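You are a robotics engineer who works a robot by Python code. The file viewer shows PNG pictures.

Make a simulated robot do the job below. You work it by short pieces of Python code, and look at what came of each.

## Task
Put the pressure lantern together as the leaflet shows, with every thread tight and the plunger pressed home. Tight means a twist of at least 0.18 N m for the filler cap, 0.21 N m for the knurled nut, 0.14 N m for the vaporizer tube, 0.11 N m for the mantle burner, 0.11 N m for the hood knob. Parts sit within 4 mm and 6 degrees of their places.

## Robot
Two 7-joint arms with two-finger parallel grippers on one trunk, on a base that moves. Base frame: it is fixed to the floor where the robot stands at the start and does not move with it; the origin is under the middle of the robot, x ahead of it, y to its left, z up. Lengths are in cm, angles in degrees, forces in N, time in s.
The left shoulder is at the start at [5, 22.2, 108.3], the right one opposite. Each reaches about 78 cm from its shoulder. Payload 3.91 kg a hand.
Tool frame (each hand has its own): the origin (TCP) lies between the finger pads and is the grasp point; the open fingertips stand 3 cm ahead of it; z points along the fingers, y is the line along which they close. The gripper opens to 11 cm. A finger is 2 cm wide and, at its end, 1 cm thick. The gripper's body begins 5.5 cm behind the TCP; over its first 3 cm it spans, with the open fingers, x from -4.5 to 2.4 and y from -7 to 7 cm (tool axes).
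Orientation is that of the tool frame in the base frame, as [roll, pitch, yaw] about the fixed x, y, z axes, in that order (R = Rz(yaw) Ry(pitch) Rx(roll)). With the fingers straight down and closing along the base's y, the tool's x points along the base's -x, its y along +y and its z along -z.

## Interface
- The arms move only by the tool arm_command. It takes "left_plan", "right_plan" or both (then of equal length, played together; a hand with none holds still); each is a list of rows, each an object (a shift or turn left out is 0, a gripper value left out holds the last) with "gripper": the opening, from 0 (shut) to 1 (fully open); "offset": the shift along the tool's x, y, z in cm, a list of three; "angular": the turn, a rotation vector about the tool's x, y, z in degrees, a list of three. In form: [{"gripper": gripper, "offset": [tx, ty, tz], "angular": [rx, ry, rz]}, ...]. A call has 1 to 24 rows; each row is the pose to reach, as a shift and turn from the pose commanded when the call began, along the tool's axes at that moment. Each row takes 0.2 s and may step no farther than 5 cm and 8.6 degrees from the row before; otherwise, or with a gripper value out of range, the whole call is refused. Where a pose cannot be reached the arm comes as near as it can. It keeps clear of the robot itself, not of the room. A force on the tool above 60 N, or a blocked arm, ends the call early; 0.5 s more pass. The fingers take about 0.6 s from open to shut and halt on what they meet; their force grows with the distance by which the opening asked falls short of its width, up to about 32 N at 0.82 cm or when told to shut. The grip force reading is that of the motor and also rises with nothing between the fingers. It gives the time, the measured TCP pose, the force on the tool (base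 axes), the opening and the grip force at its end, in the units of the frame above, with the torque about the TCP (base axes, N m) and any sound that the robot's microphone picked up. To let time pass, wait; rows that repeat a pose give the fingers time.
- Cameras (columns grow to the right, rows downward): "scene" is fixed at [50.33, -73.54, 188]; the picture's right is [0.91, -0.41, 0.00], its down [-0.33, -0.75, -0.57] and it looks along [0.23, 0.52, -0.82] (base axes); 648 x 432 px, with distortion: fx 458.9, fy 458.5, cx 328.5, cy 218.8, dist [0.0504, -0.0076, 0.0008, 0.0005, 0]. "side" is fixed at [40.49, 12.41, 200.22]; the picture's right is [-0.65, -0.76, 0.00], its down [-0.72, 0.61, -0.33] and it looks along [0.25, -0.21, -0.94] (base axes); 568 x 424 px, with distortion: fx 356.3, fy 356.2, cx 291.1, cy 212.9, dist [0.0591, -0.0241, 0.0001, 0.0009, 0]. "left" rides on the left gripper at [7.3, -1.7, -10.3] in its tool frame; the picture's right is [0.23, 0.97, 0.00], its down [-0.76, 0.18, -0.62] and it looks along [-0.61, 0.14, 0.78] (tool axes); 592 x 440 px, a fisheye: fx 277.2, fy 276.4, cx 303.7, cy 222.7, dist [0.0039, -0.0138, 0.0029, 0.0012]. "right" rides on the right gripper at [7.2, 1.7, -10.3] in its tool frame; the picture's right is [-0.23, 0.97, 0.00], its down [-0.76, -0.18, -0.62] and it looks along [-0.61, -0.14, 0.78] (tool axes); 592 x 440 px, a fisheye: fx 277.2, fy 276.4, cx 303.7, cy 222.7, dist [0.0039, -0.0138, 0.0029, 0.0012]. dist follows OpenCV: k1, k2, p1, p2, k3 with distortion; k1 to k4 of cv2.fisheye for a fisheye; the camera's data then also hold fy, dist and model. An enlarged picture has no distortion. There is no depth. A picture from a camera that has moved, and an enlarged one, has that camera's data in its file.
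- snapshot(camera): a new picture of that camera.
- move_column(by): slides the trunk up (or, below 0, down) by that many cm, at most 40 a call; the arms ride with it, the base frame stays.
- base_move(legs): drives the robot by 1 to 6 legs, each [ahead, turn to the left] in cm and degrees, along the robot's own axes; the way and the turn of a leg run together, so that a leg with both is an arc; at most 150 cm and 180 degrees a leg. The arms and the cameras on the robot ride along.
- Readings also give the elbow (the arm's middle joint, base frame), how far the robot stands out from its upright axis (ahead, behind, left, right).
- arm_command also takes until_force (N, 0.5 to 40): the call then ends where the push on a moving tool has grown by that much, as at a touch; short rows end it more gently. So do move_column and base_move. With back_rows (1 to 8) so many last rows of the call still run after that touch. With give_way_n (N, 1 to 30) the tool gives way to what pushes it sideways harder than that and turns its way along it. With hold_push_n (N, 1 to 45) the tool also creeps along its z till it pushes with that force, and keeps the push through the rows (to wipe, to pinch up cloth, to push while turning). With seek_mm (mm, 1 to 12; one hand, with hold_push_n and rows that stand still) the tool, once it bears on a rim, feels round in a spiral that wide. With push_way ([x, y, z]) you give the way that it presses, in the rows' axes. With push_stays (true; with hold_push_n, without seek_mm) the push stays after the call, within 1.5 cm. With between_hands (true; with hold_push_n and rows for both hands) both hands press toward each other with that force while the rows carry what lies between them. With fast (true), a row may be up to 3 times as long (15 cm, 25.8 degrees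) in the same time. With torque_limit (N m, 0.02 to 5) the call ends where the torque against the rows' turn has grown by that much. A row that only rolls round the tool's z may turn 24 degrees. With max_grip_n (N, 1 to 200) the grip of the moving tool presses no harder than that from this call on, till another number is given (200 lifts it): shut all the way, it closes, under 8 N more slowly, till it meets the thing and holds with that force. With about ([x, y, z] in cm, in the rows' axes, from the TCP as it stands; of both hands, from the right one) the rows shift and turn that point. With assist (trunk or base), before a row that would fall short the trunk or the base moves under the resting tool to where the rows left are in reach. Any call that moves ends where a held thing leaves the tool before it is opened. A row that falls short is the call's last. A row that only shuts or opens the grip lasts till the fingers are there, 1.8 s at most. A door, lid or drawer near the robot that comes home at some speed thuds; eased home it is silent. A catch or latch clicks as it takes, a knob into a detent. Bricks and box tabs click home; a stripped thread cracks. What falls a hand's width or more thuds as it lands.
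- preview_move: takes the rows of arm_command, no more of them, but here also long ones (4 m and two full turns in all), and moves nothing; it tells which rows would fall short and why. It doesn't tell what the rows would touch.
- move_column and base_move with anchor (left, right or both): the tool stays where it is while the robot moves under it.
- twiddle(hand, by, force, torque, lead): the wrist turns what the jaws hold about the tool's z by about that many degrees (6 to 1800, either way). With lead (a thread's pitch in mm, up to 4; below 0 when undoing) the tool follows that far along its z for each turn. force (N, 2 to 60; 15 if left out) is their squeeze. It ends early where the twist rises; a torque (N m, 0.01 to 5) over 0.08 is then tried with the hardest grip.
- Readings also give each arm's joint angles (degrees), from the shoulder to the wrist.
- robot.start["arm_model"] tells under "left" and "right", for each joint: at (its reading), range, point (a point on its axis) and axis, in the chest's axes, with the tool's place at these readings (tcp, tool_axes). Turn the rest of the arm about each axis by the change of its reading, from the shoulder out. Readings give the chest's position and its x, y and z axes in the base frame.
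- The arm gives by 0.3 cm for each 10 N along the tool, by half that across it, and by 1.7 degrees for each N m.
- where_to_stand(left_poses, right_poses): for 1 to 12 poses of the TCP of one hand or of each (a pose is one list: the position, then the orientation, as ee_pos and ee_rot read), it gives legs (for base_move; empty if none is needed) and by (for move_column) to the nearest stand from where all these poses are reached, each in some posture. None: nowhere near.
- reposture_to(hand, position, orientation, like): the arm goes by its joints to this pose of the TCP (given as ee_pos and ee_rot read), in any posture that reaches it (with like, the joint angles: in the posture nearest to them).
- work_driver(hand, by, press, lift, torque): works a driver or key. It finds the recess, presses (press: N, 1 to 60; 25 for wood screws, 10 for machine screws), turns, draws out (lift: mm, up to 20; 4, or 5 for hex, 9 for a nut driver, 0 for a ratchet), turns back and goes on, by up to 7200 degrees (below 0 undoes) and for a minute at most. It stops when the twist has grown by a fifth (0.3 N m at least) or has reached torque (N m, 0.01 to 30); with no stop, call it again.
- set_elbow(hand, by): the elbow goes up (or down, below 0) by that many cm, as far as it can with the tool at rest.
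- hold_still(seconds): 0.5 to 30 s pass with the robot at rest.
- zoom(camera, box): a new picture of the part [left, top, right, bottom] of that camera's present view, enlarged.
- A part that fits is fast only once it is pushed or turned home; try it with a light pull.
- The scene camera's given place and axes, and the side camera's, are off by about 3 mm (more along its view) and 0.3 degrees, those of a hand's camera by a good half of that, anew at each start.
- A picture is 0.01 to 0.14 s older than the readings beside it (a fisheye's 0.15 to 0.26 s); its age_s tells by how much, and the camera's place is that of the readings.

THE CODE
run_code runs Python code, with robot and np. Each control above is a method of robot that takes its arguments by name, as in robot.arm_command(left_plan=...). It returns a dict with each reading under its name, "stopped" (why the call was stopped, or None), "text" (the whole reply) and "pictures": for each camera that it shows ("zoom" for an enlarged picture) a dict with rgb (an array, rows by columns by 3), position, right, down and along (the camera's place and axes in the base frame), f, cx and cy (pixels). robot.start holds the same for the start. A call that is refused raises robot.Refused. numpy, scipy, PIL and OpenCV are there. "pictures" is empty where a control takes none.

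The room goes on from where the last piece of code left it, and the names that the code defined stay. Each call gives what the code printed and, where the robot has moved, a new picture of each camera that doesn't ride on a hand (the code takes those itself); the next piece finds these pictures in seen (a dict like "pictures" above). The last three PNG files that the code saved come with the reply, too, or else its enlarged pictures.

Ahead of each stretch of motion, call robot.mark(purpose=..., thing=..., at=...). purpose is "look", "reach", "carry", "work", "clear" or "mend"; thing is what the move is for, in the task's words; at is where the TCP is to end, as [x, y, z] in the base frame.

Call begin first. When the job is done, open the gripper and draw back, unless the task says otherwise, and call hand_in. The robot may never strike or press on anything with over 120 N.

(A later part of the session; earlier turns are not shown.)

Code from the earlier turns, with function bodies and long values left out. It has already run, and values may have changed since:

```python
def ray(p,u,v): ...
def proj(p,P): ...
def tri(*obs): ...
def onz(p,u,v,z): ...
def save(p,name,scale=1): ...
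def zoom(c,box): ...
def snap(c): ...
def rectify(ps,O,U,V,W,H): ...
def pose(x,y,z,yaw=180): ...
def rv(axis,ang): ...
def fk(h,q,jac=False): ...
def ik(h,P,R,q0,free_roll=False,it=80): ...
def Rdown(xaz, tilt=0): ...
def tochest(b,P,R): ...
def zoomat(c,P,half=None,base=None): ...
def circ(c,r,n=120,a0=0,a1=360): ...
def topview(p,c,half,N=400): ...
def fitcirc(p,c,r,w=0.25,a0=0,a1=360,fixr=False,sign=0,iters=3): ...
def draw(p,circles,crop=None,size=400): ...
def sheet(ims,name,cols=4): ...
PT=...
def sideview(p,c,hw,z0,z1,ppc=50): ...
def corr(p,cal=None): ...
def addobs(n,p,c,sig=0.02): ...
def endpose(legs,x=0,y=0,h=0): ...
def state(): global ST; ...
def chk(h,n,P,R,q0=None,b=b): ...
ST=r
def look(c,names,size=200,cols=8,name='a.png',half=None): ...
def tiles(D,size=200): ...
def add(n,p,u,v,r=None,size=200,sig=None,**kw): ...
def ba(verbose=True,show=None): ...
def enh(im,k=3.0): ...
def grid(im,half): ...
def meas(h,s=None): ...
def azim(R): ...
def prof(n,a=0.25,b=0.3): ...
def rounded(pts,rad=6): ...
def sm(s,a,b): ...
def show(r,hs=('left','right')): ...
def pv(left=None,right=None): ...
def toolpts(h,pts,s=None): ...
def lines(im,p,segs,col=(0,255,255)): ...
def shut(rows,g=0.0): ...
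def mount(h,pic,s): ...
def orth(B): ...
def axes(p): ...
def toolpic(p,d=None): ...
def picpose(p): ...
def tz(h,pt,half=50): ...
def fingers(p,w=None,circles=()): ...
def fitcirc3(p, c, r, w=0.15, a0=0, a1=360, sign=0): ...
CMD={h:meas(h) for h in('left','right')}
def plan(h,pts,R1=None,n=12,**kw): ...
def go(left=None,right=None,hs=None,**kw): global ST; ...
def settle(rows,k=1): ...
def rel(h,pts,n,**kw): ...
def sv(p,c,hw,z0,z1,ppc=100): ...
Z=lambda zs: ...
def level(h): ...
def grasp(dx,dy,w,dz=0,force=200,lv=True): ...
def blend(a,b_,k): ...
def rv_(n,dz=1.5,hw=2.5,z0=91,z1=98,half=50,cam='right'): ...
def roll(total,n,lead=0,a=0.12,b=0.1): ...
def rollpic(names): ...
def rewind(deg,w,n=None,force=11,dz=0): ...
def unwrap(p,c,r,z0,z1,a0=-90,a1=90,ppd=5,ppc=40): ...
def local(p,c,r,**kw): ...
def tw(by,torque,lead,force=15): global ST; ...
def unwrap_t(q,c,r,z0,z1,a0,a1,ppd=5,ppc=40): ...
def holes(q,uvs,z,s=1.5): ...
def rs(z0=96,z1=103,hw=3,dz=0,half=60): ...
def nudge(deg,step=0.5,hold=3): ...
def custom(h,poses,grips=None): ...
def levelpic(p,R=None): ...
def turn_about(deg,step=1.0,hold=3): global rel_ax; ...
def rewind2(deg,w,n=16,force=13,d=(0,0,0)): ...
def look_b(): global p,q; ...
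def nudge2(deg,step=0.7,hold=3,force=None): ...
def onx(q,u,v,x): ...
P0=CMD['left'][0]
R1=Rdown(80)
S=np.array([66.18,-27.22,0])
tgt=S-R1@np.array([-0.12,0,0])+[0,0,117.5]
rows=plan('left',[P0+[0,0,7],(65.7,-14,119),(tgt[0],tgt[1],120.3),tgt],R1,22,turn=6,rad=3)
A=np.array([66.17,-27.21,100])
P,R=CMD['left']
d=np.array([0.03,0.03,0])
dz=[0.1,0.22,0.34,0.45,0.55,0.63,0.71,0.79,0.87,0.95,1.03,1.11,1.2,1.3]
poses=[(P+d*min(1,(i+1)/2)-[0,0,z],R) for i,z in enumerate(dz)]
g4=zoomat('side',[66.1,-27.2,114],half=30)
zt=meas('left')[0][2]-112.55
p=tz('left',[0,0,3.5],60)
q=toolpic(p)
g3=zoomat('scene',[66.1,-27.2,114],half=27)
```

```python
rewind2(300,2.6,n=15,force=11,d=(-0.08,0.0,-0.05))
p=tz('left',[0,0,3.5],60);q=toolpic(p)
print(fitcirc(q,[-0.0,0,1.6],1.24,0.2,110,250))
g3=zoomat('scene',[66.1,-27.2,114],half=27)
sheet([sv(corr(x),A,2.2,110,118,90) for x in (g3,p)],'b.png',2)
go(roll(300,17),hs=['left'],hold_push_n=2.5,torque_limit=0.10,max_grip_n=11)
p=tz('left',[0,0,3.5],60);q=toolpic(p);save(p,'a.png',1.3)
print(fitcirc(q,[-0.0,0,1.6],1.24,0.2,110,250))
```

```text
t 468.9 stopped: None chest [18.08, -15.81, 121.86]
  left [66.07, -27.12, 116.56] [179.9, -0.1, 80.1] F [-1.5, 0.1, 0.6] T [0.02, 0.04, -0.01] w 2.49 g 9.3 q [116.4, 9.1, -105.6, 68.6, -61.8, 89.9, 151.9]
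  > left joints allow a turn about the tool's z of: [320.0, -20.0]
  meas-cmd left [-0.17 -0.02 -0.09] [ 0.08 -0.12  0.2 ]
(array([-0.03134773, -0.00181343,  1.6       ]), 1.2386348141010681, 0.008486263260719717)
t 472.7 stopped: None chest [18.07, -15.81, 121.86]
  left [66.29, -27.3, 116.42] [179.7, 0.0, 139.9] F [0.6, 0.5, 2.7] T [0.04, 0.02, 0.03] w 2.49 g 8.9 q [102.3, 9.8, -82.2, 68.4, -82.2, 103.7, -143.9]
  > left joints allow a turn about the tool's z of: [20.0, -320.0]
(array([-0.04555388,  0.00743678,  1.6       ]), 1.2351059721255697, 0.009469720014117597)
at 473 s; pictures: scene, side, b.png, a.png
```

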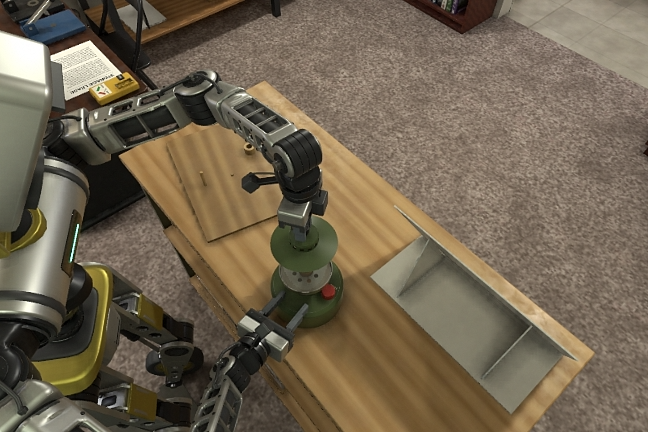

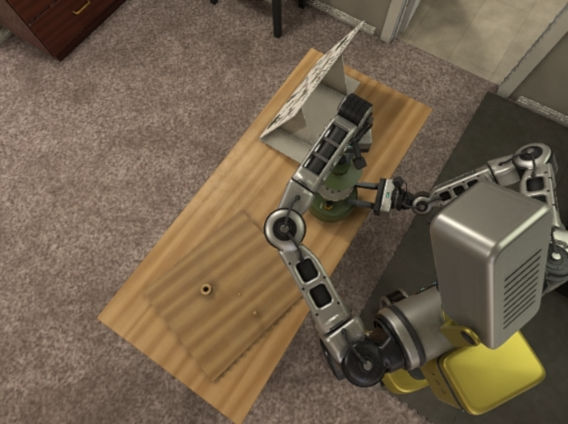

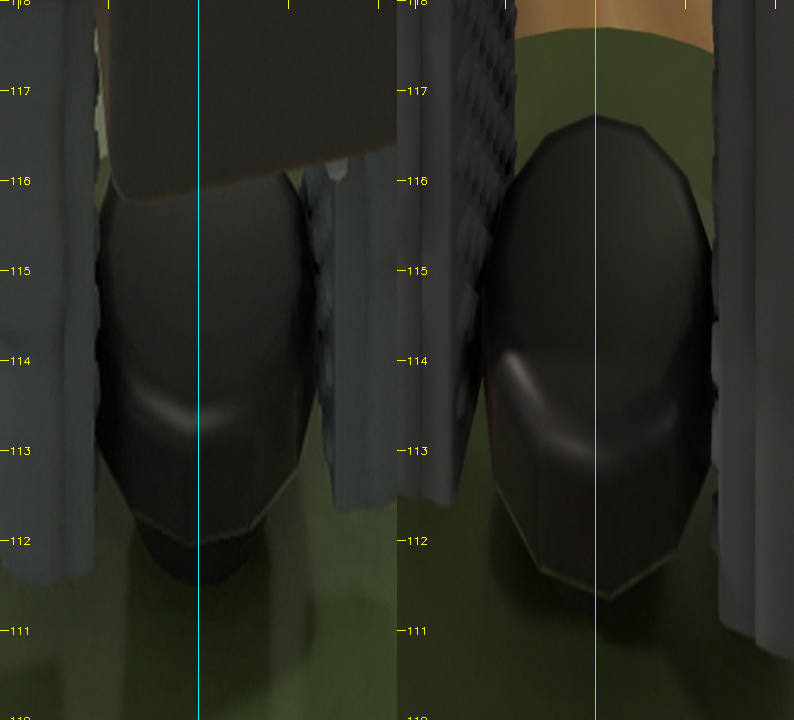

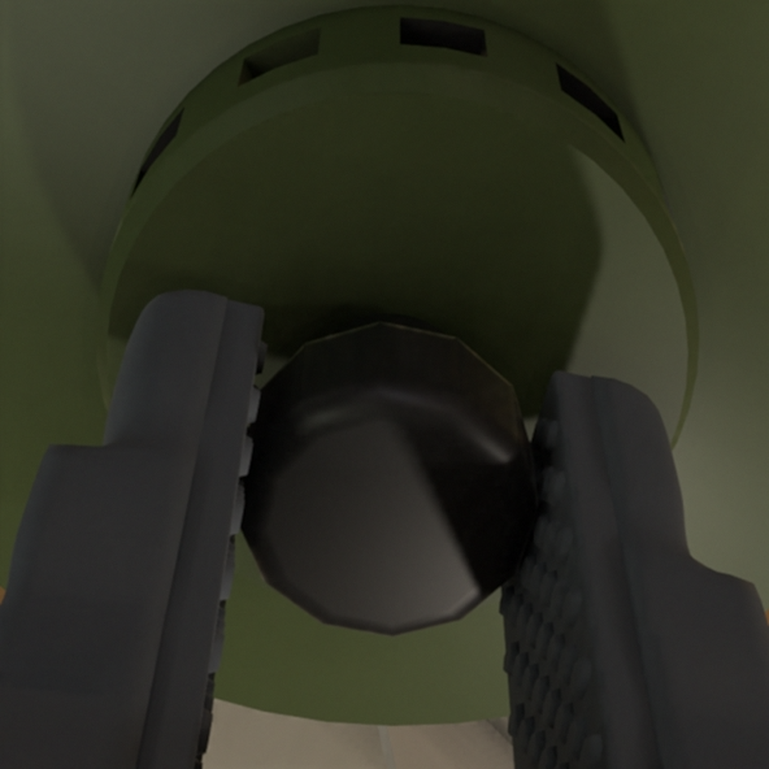

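```python
rewind2(300,2.6,n=15,force=9,d=(-0.02,0.0,-0.08))
g3=zoomat('scene',[66.1,-27.2,114],half=27)
save(sv(corr(g3),A,2.2,110,118,90),'b.png')
go(roll(300,20),hs=['left'],hold_push_n=2.5,torque_limit=0.10,max_grip_n=9)
p=tz('left',[0,0,3.5],60);q=toolpic(p);save(p,'a.png',1.3)
print(fitcirc(q,[-0.0,0,1.6],1.24,0.2,110,250))
```

```text
t 477.7 stopped: None chest [18.09, -15.78, 121.92]
  left [66.3, -27.29, 116.4] [-179.7, -0.1, 80.0] F [-1.4, 0.3, 1.2] T [0.05, 0.05, 0.01] w 2.5 g 6.4 q [113.4, 9.6, -101.1, 68.4, -65.8, 92.6, 153.0]
  > left joints allow a turn about the tool's z of: [320.0, -20.0]
  meas-cmd left [-0.01  0.02 -0.1 ] [-0.08  0.47  0.1 ]
t 482.1 stopped: None chest [18.09, -15.78, 121.92]
  left [66.29, -27.18, 116.25] [180.0, 0.0, 140.0] F [-0.8, -0.1, 1.9] T [0.02, 0.04, 0.01] w 2.5 g 6.3 q [101.3, 9.9, -81.2, 68.8, -83.3, 104.1, -143.6]
  > left joints allow a turn about the tool's z of: [20.0, -320.0]
(array([-0.10722128,  0.01333073,  1.6       ]), 1.2399078915253297, 0.008495729904712333)
at 482 s; pictures: scene, side, b.png, a.png
```

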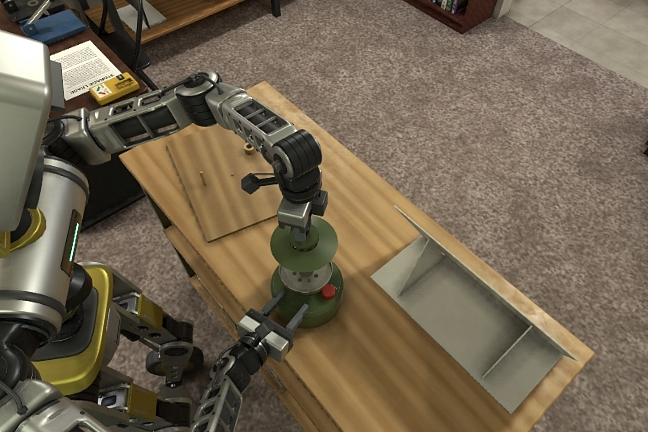

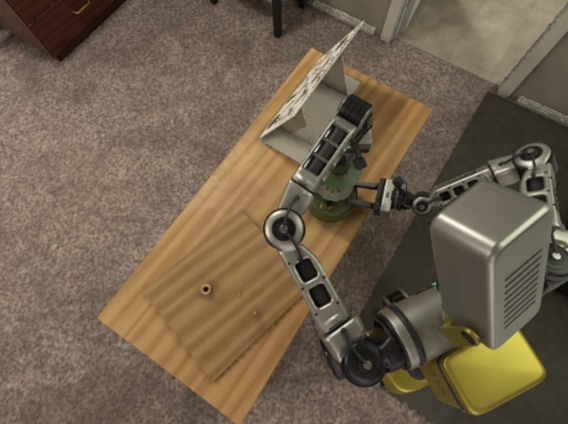

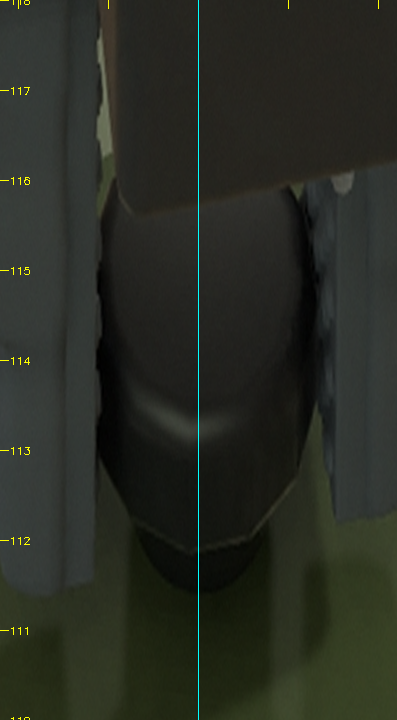

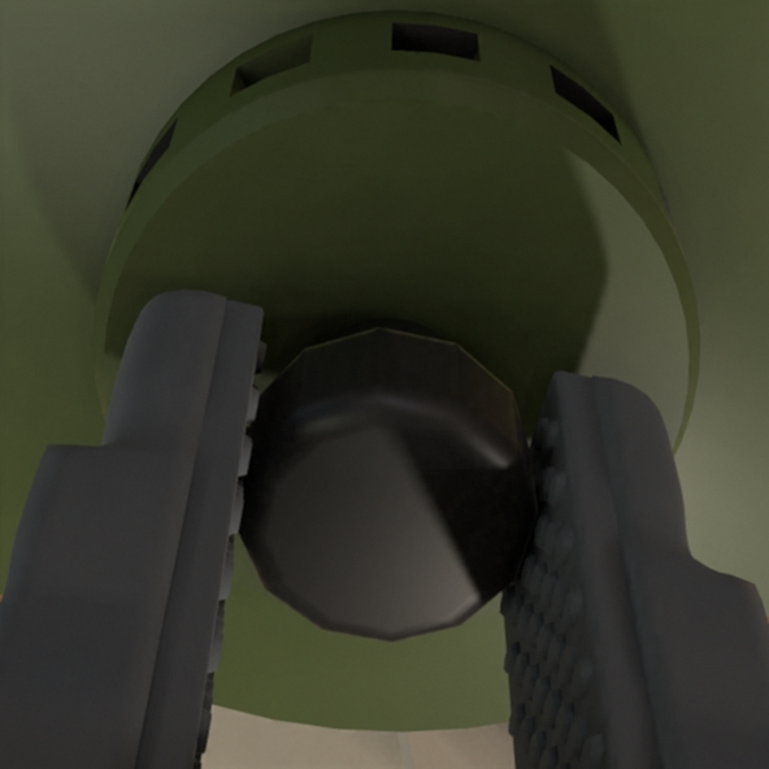

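```python
rewind2(300,2.6,n=15,force=12,d=(-0.05,0.0,-0.12))
g3=zoomat('scene',[66.1,-27.2,114],half=27)
save(sv(corr(g3),A,2.2,110,118,90),'b.png')
steps=[6,13,17,17,17,17,16,14,12,10,8,7,6,5,5,5,5,5,5,5,5,5,5,4]
rows=[{'angular':[0,0,float(a)]} for a in np.cumsum(steps)]
go(rows,hs=['left'],hold_push_n=2.5,torque_limit=0.10,max_grip_n=12)
p=tz('left',[0,0,3.5],60);q=toolpic(p);save(p,'a.png',1.3)
print(fitcirc(q,[-0.0,0,1.6],1.24,0.2,110,250))
```

```text
t 487.4 stopped: None chest [18.0, -15.81, 121.7]
  left [66.18, -27.17, 116.28] [-179.7, -0.1, 80.2] F [-3.5, -0.2, 1.5] T [0.01, -0.02, 0.02] w 2.46 g 9.4 q [117.0, 8.5, -107.4, 68.1, -60.2, 89.2, 151.1]
  > left joints allow a turn about the tool's z of: [320.0, -40.0]
  meas-cmd left [-0.15  0.04 -0.09] [0.15 0.28 0.2 ]
t 492.6 stopped: None chest [18.0, -15.78, 121.7]
  left [66.32, -27.12, 116.24] [179.8, 0.3, -133.8] F [-2.9, 1.2, 2.7] T [0.02, 0.06, -0.01] w 2.46 g 9.9 q [105.2, 10.1, -87.6, 68.4, -77.8, 100.4, -58.3]
  > left joints allow a turn about the tool's z of: [110.0, -250.0]
(array([-0.08307956,  0.02156989,  1.6       ]), 1.2324983740155284, 0.010778876447776971)
at 493 s; pictures: scene, side, b.png, a.png
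```

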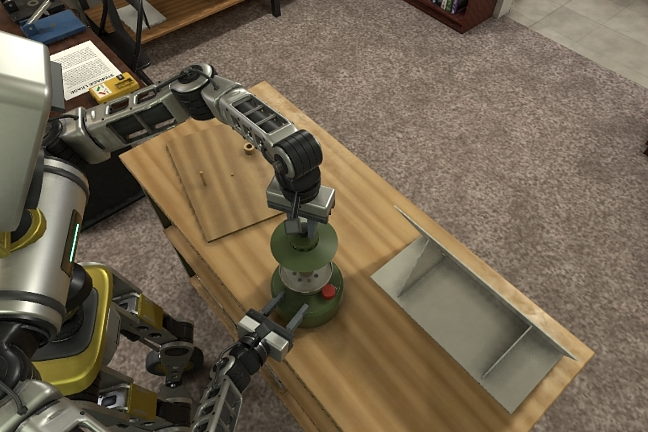

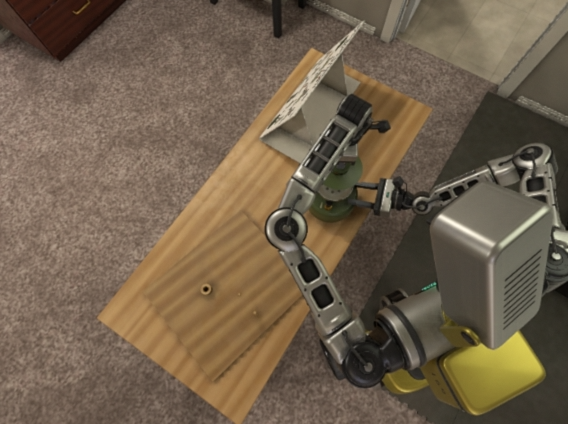

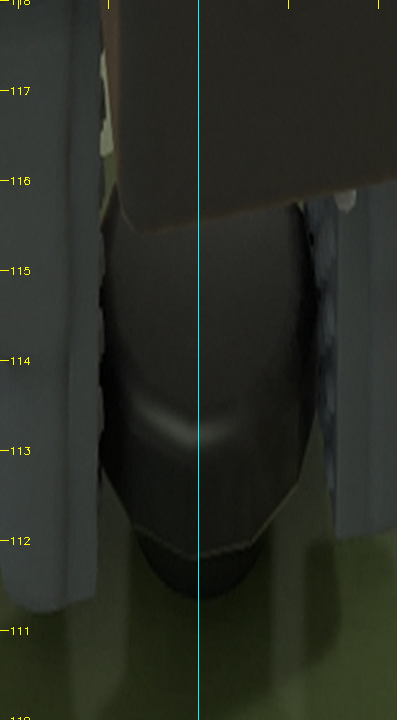

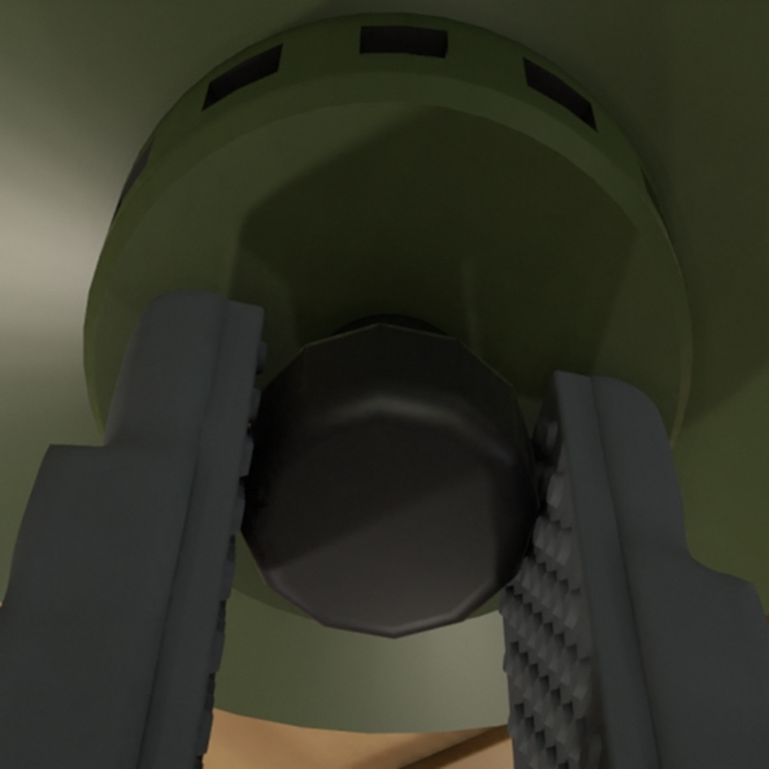

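```python
go(roll(86,9),hs=['left'],hold_push_n=2.5,torque_limit=0.10,max_grip_n=12)
if not ST['stopped']:
    R=meas('left')[1];F=np.array(ST['left_wrist_force']);dw=np.array([F[0]*0.02,F[1]*0.02,0]);d=R.T@dw+[0,0,-0.08];print(d)
    rewind2(300,2.6,n=15,force=12,d=d)
    g3=zoomat('scene',[66.1,-27.2,114],half=27)
    save(sv(corr(g3),A,2.2,110,118,90),'b.png')
p=tz('left',[0,0,3.5],60);q=toolpic(p);save(p,'a.png',1.3)
print(fitcirc(q,[-0.0,0,1.6],1.24,0.2,110,250))
```

```text
t 495.0 stopped: None chest [18.02, -15.8, 121.71]
  left [66.26, -27.3, 116.15] [-179.9, -0.2, 139.8] F [-0.7, 1.4, 2.9] T [0.03, 0.02, -0.01] w 2.46 g 9.8 q [102.4, 10.0, -83.0, 68.4, -81.6, 103.0, -144.1]
  > left joints allow a turn about the tool's z of: [20.0, -320.0]
[ 0.02876578  0.01235004 -0.07992114]
t 500.3 stopped: None chest [17.88, -15.61, 122.02]
  left [66.16, -27.17, 116.08] [-179.7, -0.3, 80.1] F [-3.9, 2.7, 0.2] T [0.0, -0.01, 0.04] w 2.45 g 9.7 q [114.0, 9.4, -102.6, 68.4, -64.8, 91.6, 152.7]
  > left joints allow a turn about the tool's z of: [320.0, -20.0]
  meas-cmd left [-0.09  0.1  -0.15] [0.3  0.03 0.3 ]
(array([-0.17078903,  0.01335436,  1.6       ]), 1.2530740393731181, 0.007868649565755627)
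at 500 s; pictures: scene, side, b.png, a.png
```

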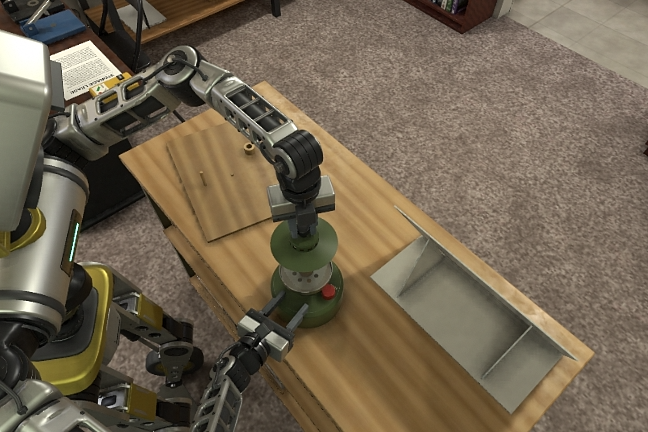

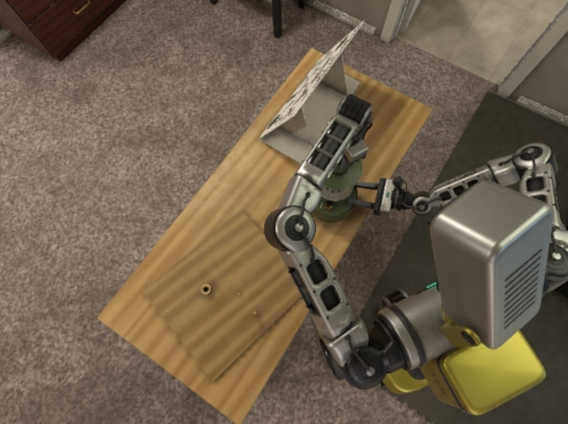

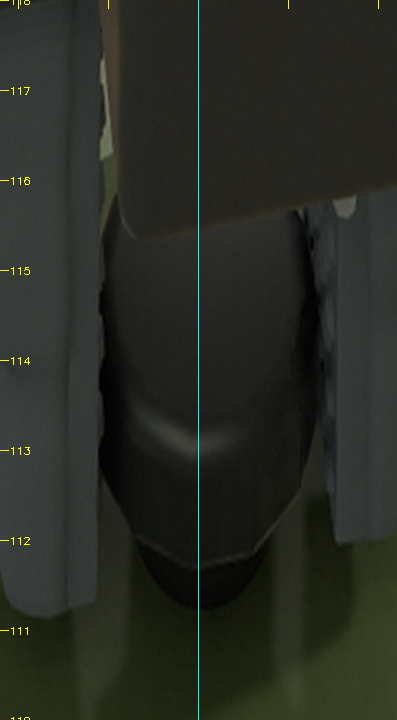

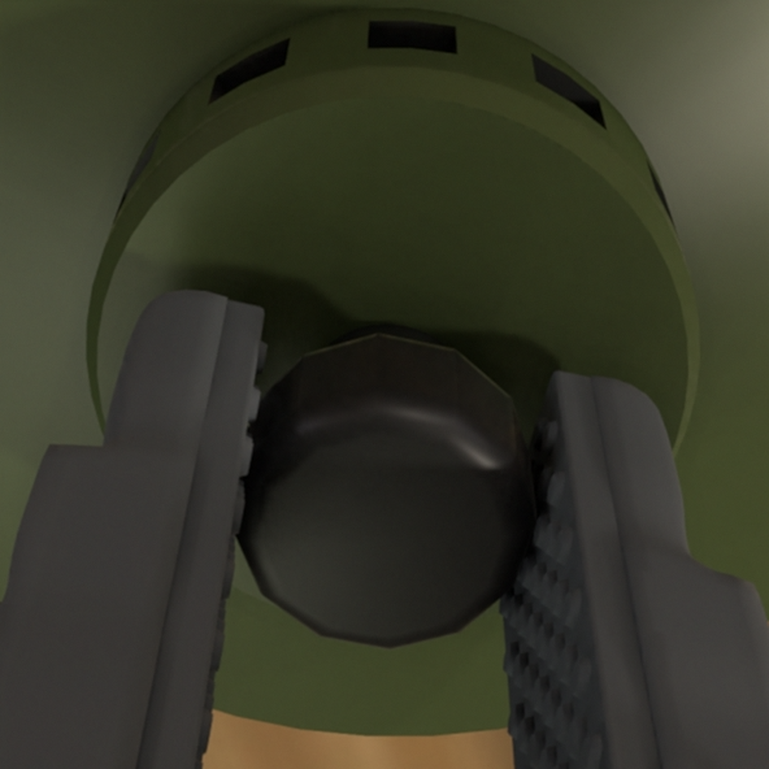

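```python
steps=[5,10,12,12,12,12,13,14,14,14,14,14,14,13,12,11,10,9,8,7,7,6,6,5]
print(sum(steps))
rows=[{'angular':[0,0,float(a)],'offset':[0.02,-0.05,0]} for a in np.cumsum(steps)]
go(rows,hs=['left'],hold_push_n=2.5,torque_limit=0.10,max_grip_n=12)
p=tz('left',[0,0,3.5],60);q=toolpic(p);save(p,'a.png',1.3)
print(fitcirc(q,[-0.0,0,1.6],1.24,0.2,110,250))
g3=zoomat('scene',[66.1,-27.2,112]);save(g3,'b.png',1.3)
```

```text
254
t 506.0 stopped: stopped in row 24 (left hand): the torque grew by the amount asked; the commanded pose is now the measured one chest [17.89, -15.62, 122.02]
  left [66.18, -27.1, 116.19] [180.0, -0.1, -172.3] F [-0.8, 0.5, 1.2] T [0.05, 0.02, -0.1] w 2.45 g 9.2 q [102.5, 10.3, -83.6, 69.0, -81.2, 102.4, -96.0]
  > left joints allow a turn about the tool's z of: [70.0, -270.0]
  > stopped in row 24 (left hand): the torque grew by the amount asked; the commanded pose is now the measured one
(array([-0.19010808,  0.0222215 ,  1.6       ]), 1.2449081129728232, 0.009172645199114555)
at 506 s; pictures: scene, side, a.png, b.png
```

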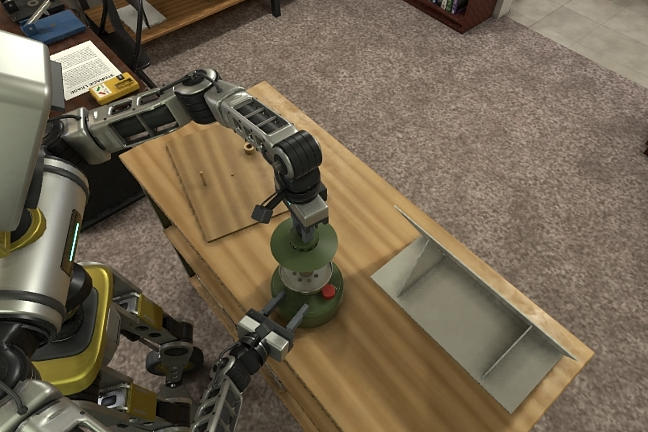

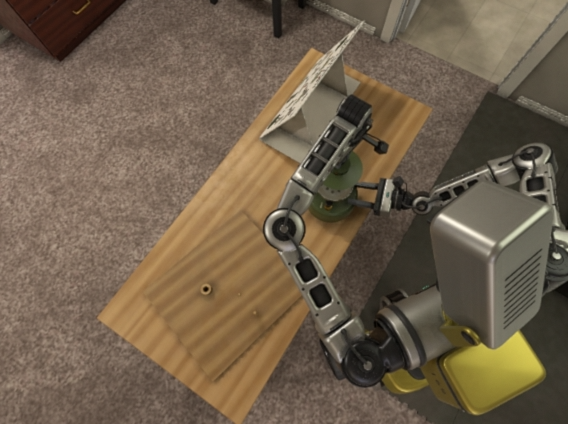

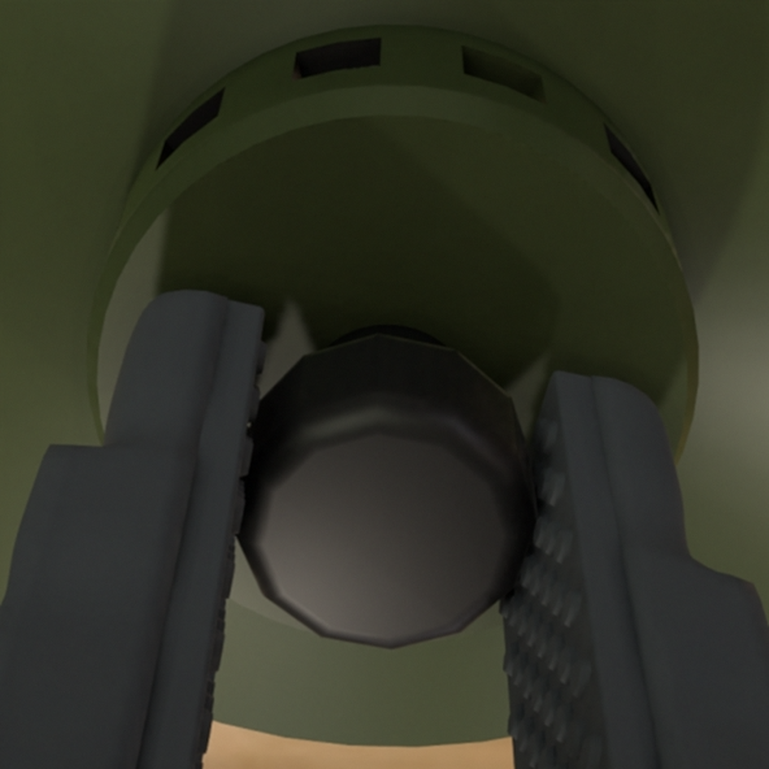

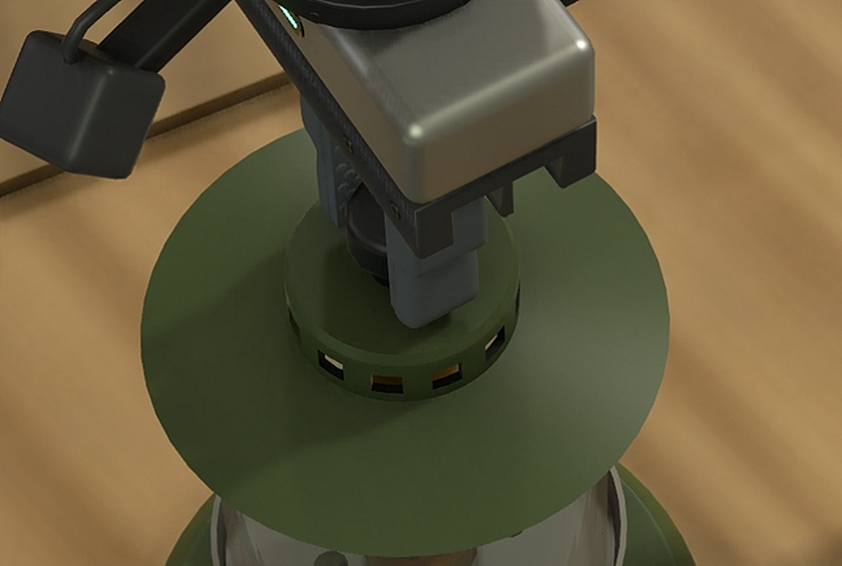

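```python
nudge2(3,0.75,3,force=24)
```

```text
t 507.5 stopped: None chest [17.9, -15.62, 122.02]
  left [66.19, -27.1, 116.19] [180.0, 0.0, -174.5] F [-0.5, 1.0, 0.1] T [0.02, -0.02, 0.07] w 2.42 g 24.3 q [102.5, 10.3, -83.5, 69.0, -81.3, 102.4, -98.3]
  > left joints allow a turn about the tool's z of: [70.0, -290.0]
  meas-cmd left [0.01 0.   0.  ] [ 0.01 -0.1   0.8 ]
at 508 s; pictures: scene, side
```

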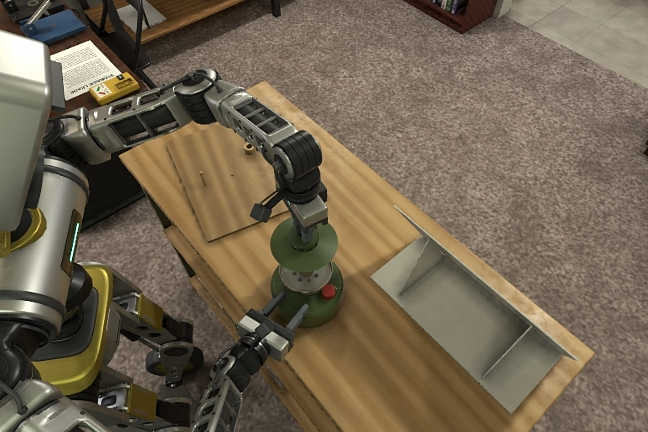

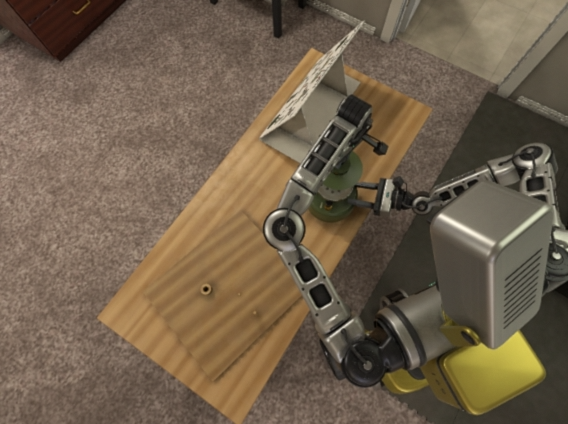

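```python
nudge2(3,0.75,3)
```

```text
t 509.0 stopped: None chest [17.89, -15.62, 122.02]
  left [66.18, -27.1, 116.19] [-180.0, -0.2, -177.5] F [-0.9, 1.5, 2.3] T [0.03, 0.05, 0.09] w 2.42 g 24.5 q [102.4, 10.2, -83.4, 69.0, -81.4, 102.5, -101.3]
  > left joints allow a turn about the tool's z of: [70.0, -280.0]
  meas-cmd left [-0.  0.  0.] [-0.    0.15  0.4 ]
at 509 s; pictures: scene, side
```

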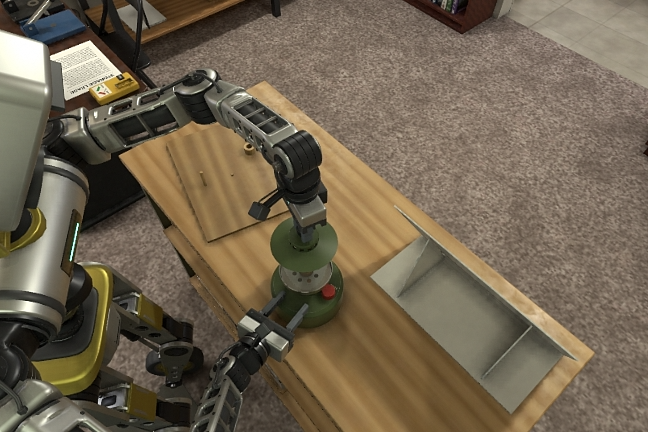

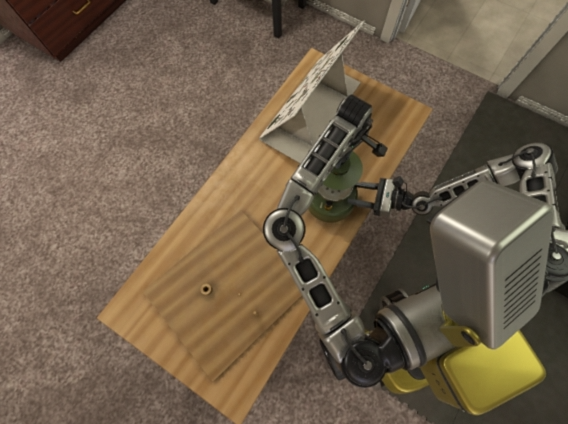

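```python
nudge2(7,1.2,4)
```

```text
t 511.1 stopped: None chest [17.89, -15.62, 122.02]
  left [66.19, -27.1, 116.18] [-179.9, -0.2, 175.3] F [-1.7, 0.7, 1.9] T [-0.01, 0.04, 0.1] w 2.42 g 23.9 q [102.2, 10.2, -83.1, 69.0, -81.7, 102.7, -108.5]
  > left joints allow a turn about the tool's z of: [60.0, -300.0]
  meas-cmd left [ 0.01  0.   -0.01] [-0.08  0.14  0.16]
at 511 s; pictures: scene, side
```

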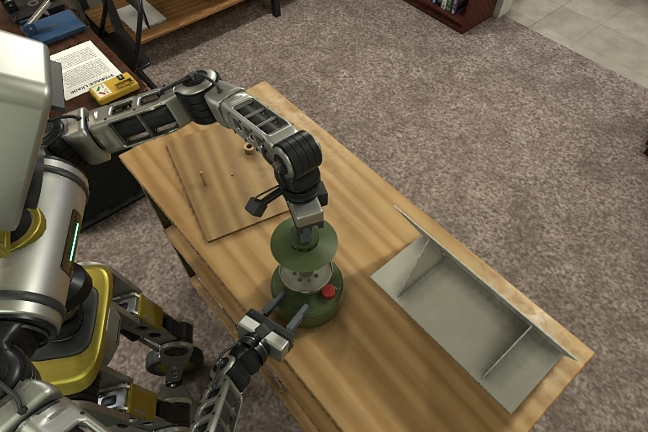

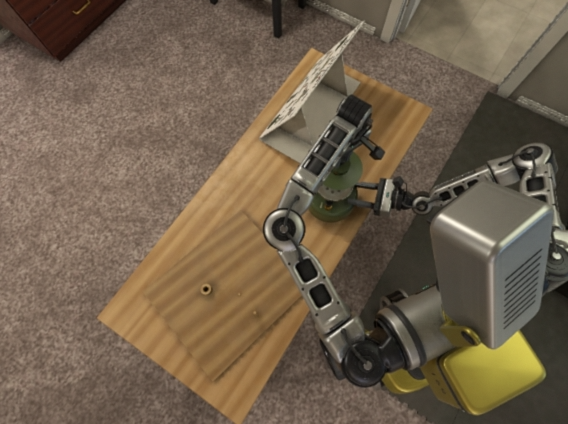

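```python
print([l for l in ST['text'].split('\n') if 'sound' in l or 'torque' in l or 'hear' in l])
g3n=zoomat('scene',[66.1,-27.2,112])
T=[]
for i in range(2):
    r=robot.hold_still(seconds=0.5);T.append(r['left_ft_torque']);
print(T, r['right_ft_torque'], r['right_wrist_force'])
p2=tz('left',[0,0,3.5],60)
sheet([p['rgb'],p2['rgb']],'a.png',2)
sheet([g3['rgb'],g3n['rgb']],'b.png',2)
pb=zoomat('right',PT['stud']+[0,0,1.5],half=70);save(np.clip(pb['rgb']*1.6,0,255).astype(np.uint8),'c.png',1.5)
```

```text
['left_ft_torque: [-0.01, 0.04, 0.1]', 'right_ft_torque: [0.33, -0.11, 0.0]']
[[0.04, 0.0, 0.08], [-0.02, -0.04, 0.06]] [0.28, -0.16, 0.02] [0.3, 0.1, 9.6]
at 512 s; pictures: scene, side, a.png, b.png, c.png
```

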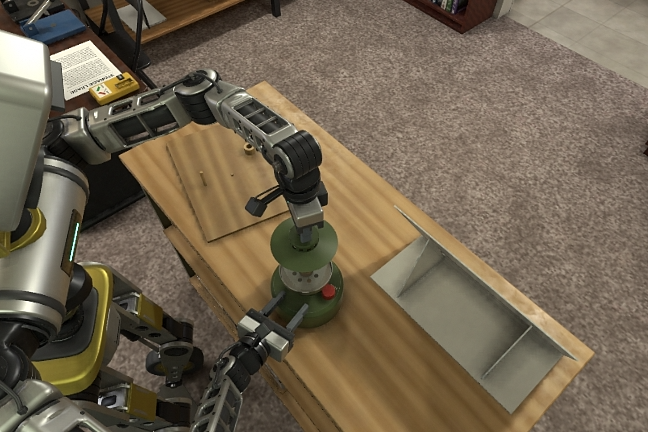

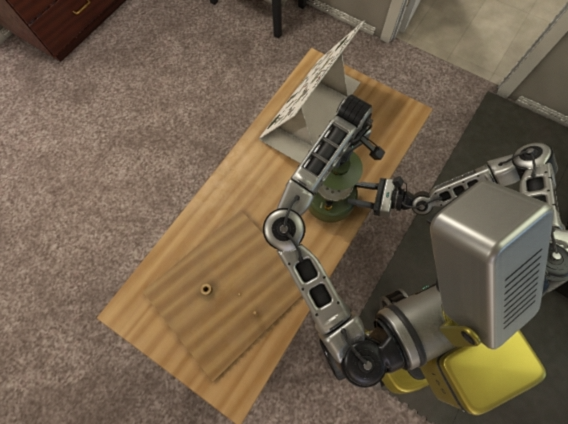

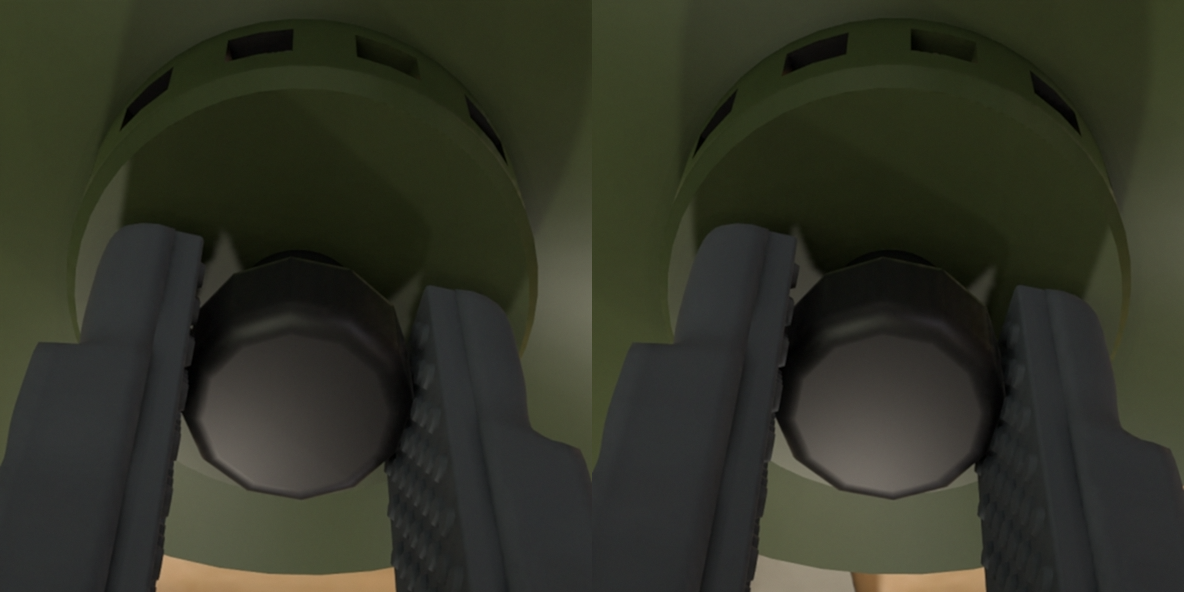

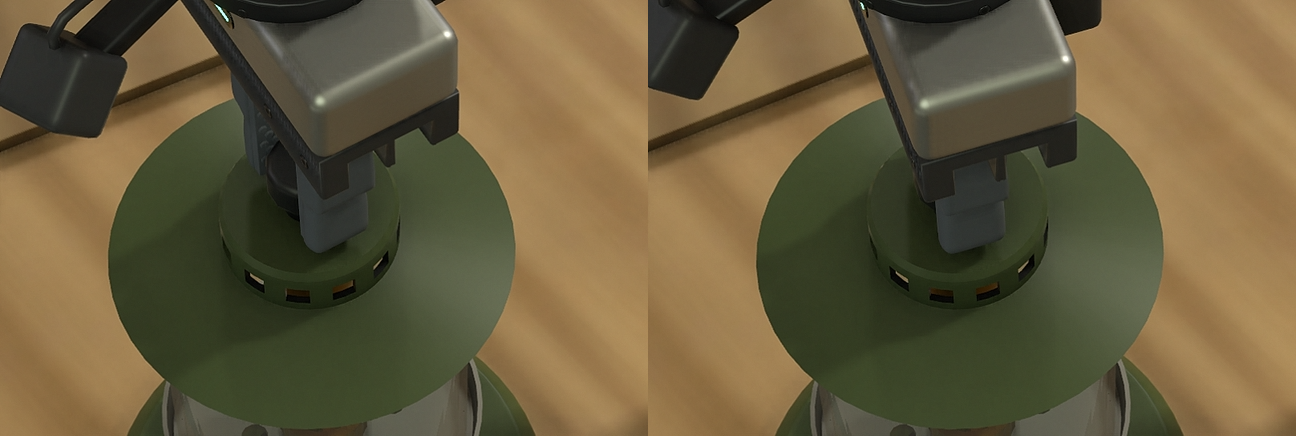

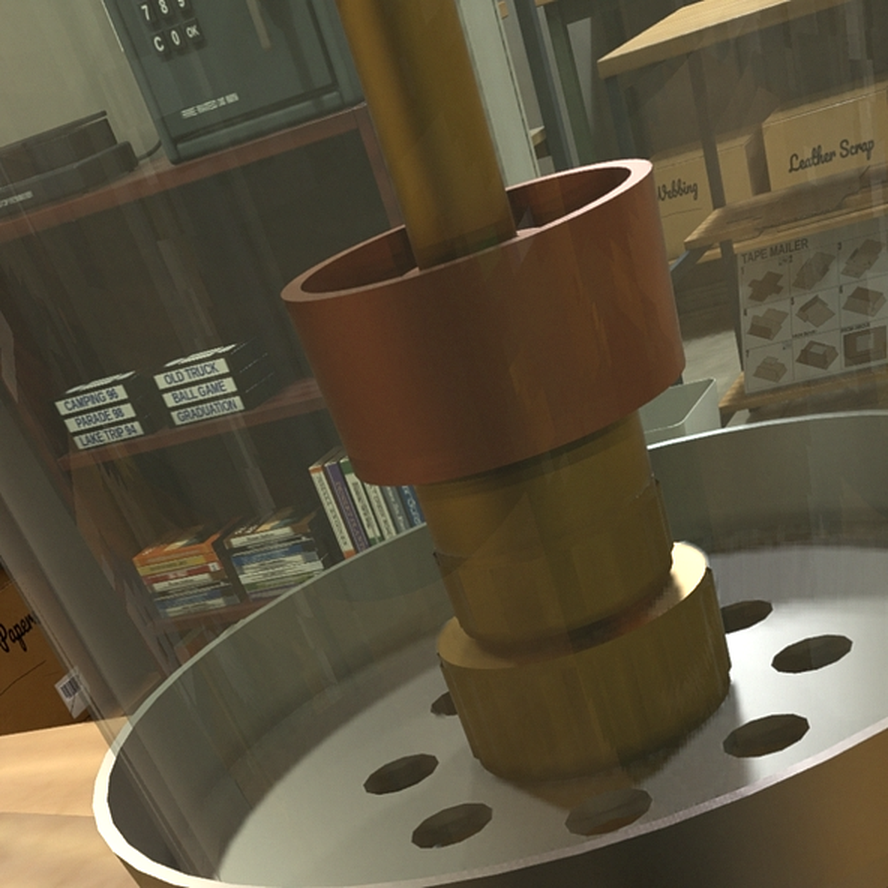

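```python
T=[]
for i in range(4):
    r=robot.hold_still(seconds=0.5);T.append((r['time'],r['left_ft_torque'][2],r['left_ee_rot'][2]))
print(T);print(r['text'])
cs=corr(g3n)
print('hood brim',fitcirc(cs,[66.2,-27.2,109.5],6.8,0.3,130,360))
c0=corr(g3);print('hood brim before',fitcirc(c0,[66.2,-27.2,109.5],6.8,0.3,130,360))
```

```text
[(512.6, 0.1, 175.3), (513.1, 0.05, 175.3), (513.7, 0.06, 175.3), (514.2, 0.05, 175.3)]
time: 514.2
left_ee_pos: [66.19, -27.1, 116.18]
left_ee_rot: [-179.9, -0.2, 175.3]
left_wrist_force: [-0.6, 0.9, 0.7]
left_mean force: [-0.99, 0.71, 1.42]
left_ft_torque: [0.0, 0.02, 0.05]
left_gripper_width: 2.42
left_grip_force: 24.1
left_joint angles: [102.2, 10.2, -83.1, 69.0, -81.7, 102.7, -108.6]
left_elbow: [57.96, -0.63, 128.52]
right_ee_pos: [59.42, -32.48, 94.27]
right_ee_rot: [179.8, -75.9, 34.3]
right_wrist_force: [0.2, -0.7, 10.4]
right_mean force: [-0.14, 0.03, 9.88]
right_still pressing with: 10
right_ft_torque: [0.28, -0.11, 0.02]
right_gripper_width: 5.01
right_grip_force: 0.1
right_joint angles: [76.7, 43.7, -123.4, 111.8, -57.6, -33.7, -48.7]
right_elbow: [32.52, -63.04, 115.86]
trunk travel left (down, up): [-46.2, 2.1]
robot x, y, heading: [18.01, -15.76, -15.7]
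stands out: [54.1, 29.3, 32.1, 48.7]
chest position: [17.89, -15.62, 122.02]
chest axes: [[0.962, -0.2731, 0.001], [0.2731, 0.962, -0.0001], [-0.0009, 0.0004, 1.0]]
stops so far: 1
hood brim (array([ 66.23226281, -27.18238401, 109.5       ]), 6.796149516971477, 0.005752223360441986)
hood brim before (array([ 66.2256168 , -27.17678893, 109.5       ]), 6.797757830760016, 0.006606322559458425)
at 514 s; pictures: scene, side
```

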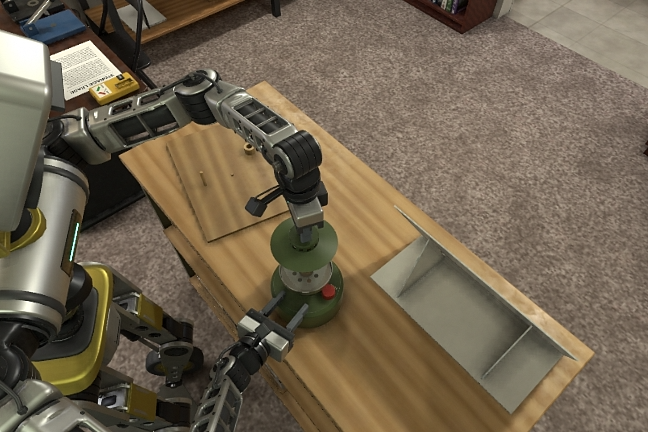

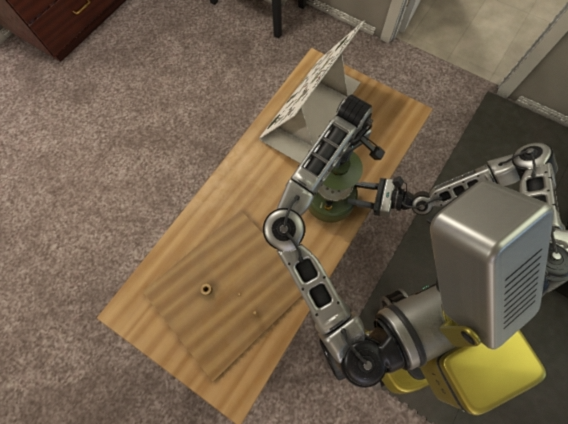

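```python
steps=[0.7,0.8,1,1,1,1]+[1.4]*18
rows=[{'angular':[0,0,float(a)]} for a in np.cumsum(steps)]
go(rows,hs=['left'],torque_limit=0.10)
print([l for l in ST['text'].split('\n') if 'sound' in l or 'hear' in l or 'crack' in l])
g3m=zoomat('scene',[66.1,-27.2,112])
p3=tz('left',[0,0,3.5],60)
sheet([p2['rgb'],p3['rgb']],'a.png',2)
sheet([g3n['rgb'],g3m['rgb']],'b.png',2)
```

```text
t 515.0 stopped: stopped in row 3 (left hand): the torque grew by the amount asked; the commanded pose is now the measured one chest [17.89, -15.62, 122.02]
  left [66.18, -27.1, 116.18] [180.0, -0.1, 174.5] F [-0.2, 0.4, 1.2] T [0.05, 0.01, -0.11] w 2.42 g 23.9 q [102.2, 10.2, -83.1, 69.1, -81.7, 102.7, -109.2]
  > left joints allow a turn about the tool's z of: [60.0, -300.0]
  > stopped in row 3 (left hand): the torque grew by the amount asked; the commanded pose is now the measured one
[]
at 515 s; pictures: scene, side, a.png, b.png
```

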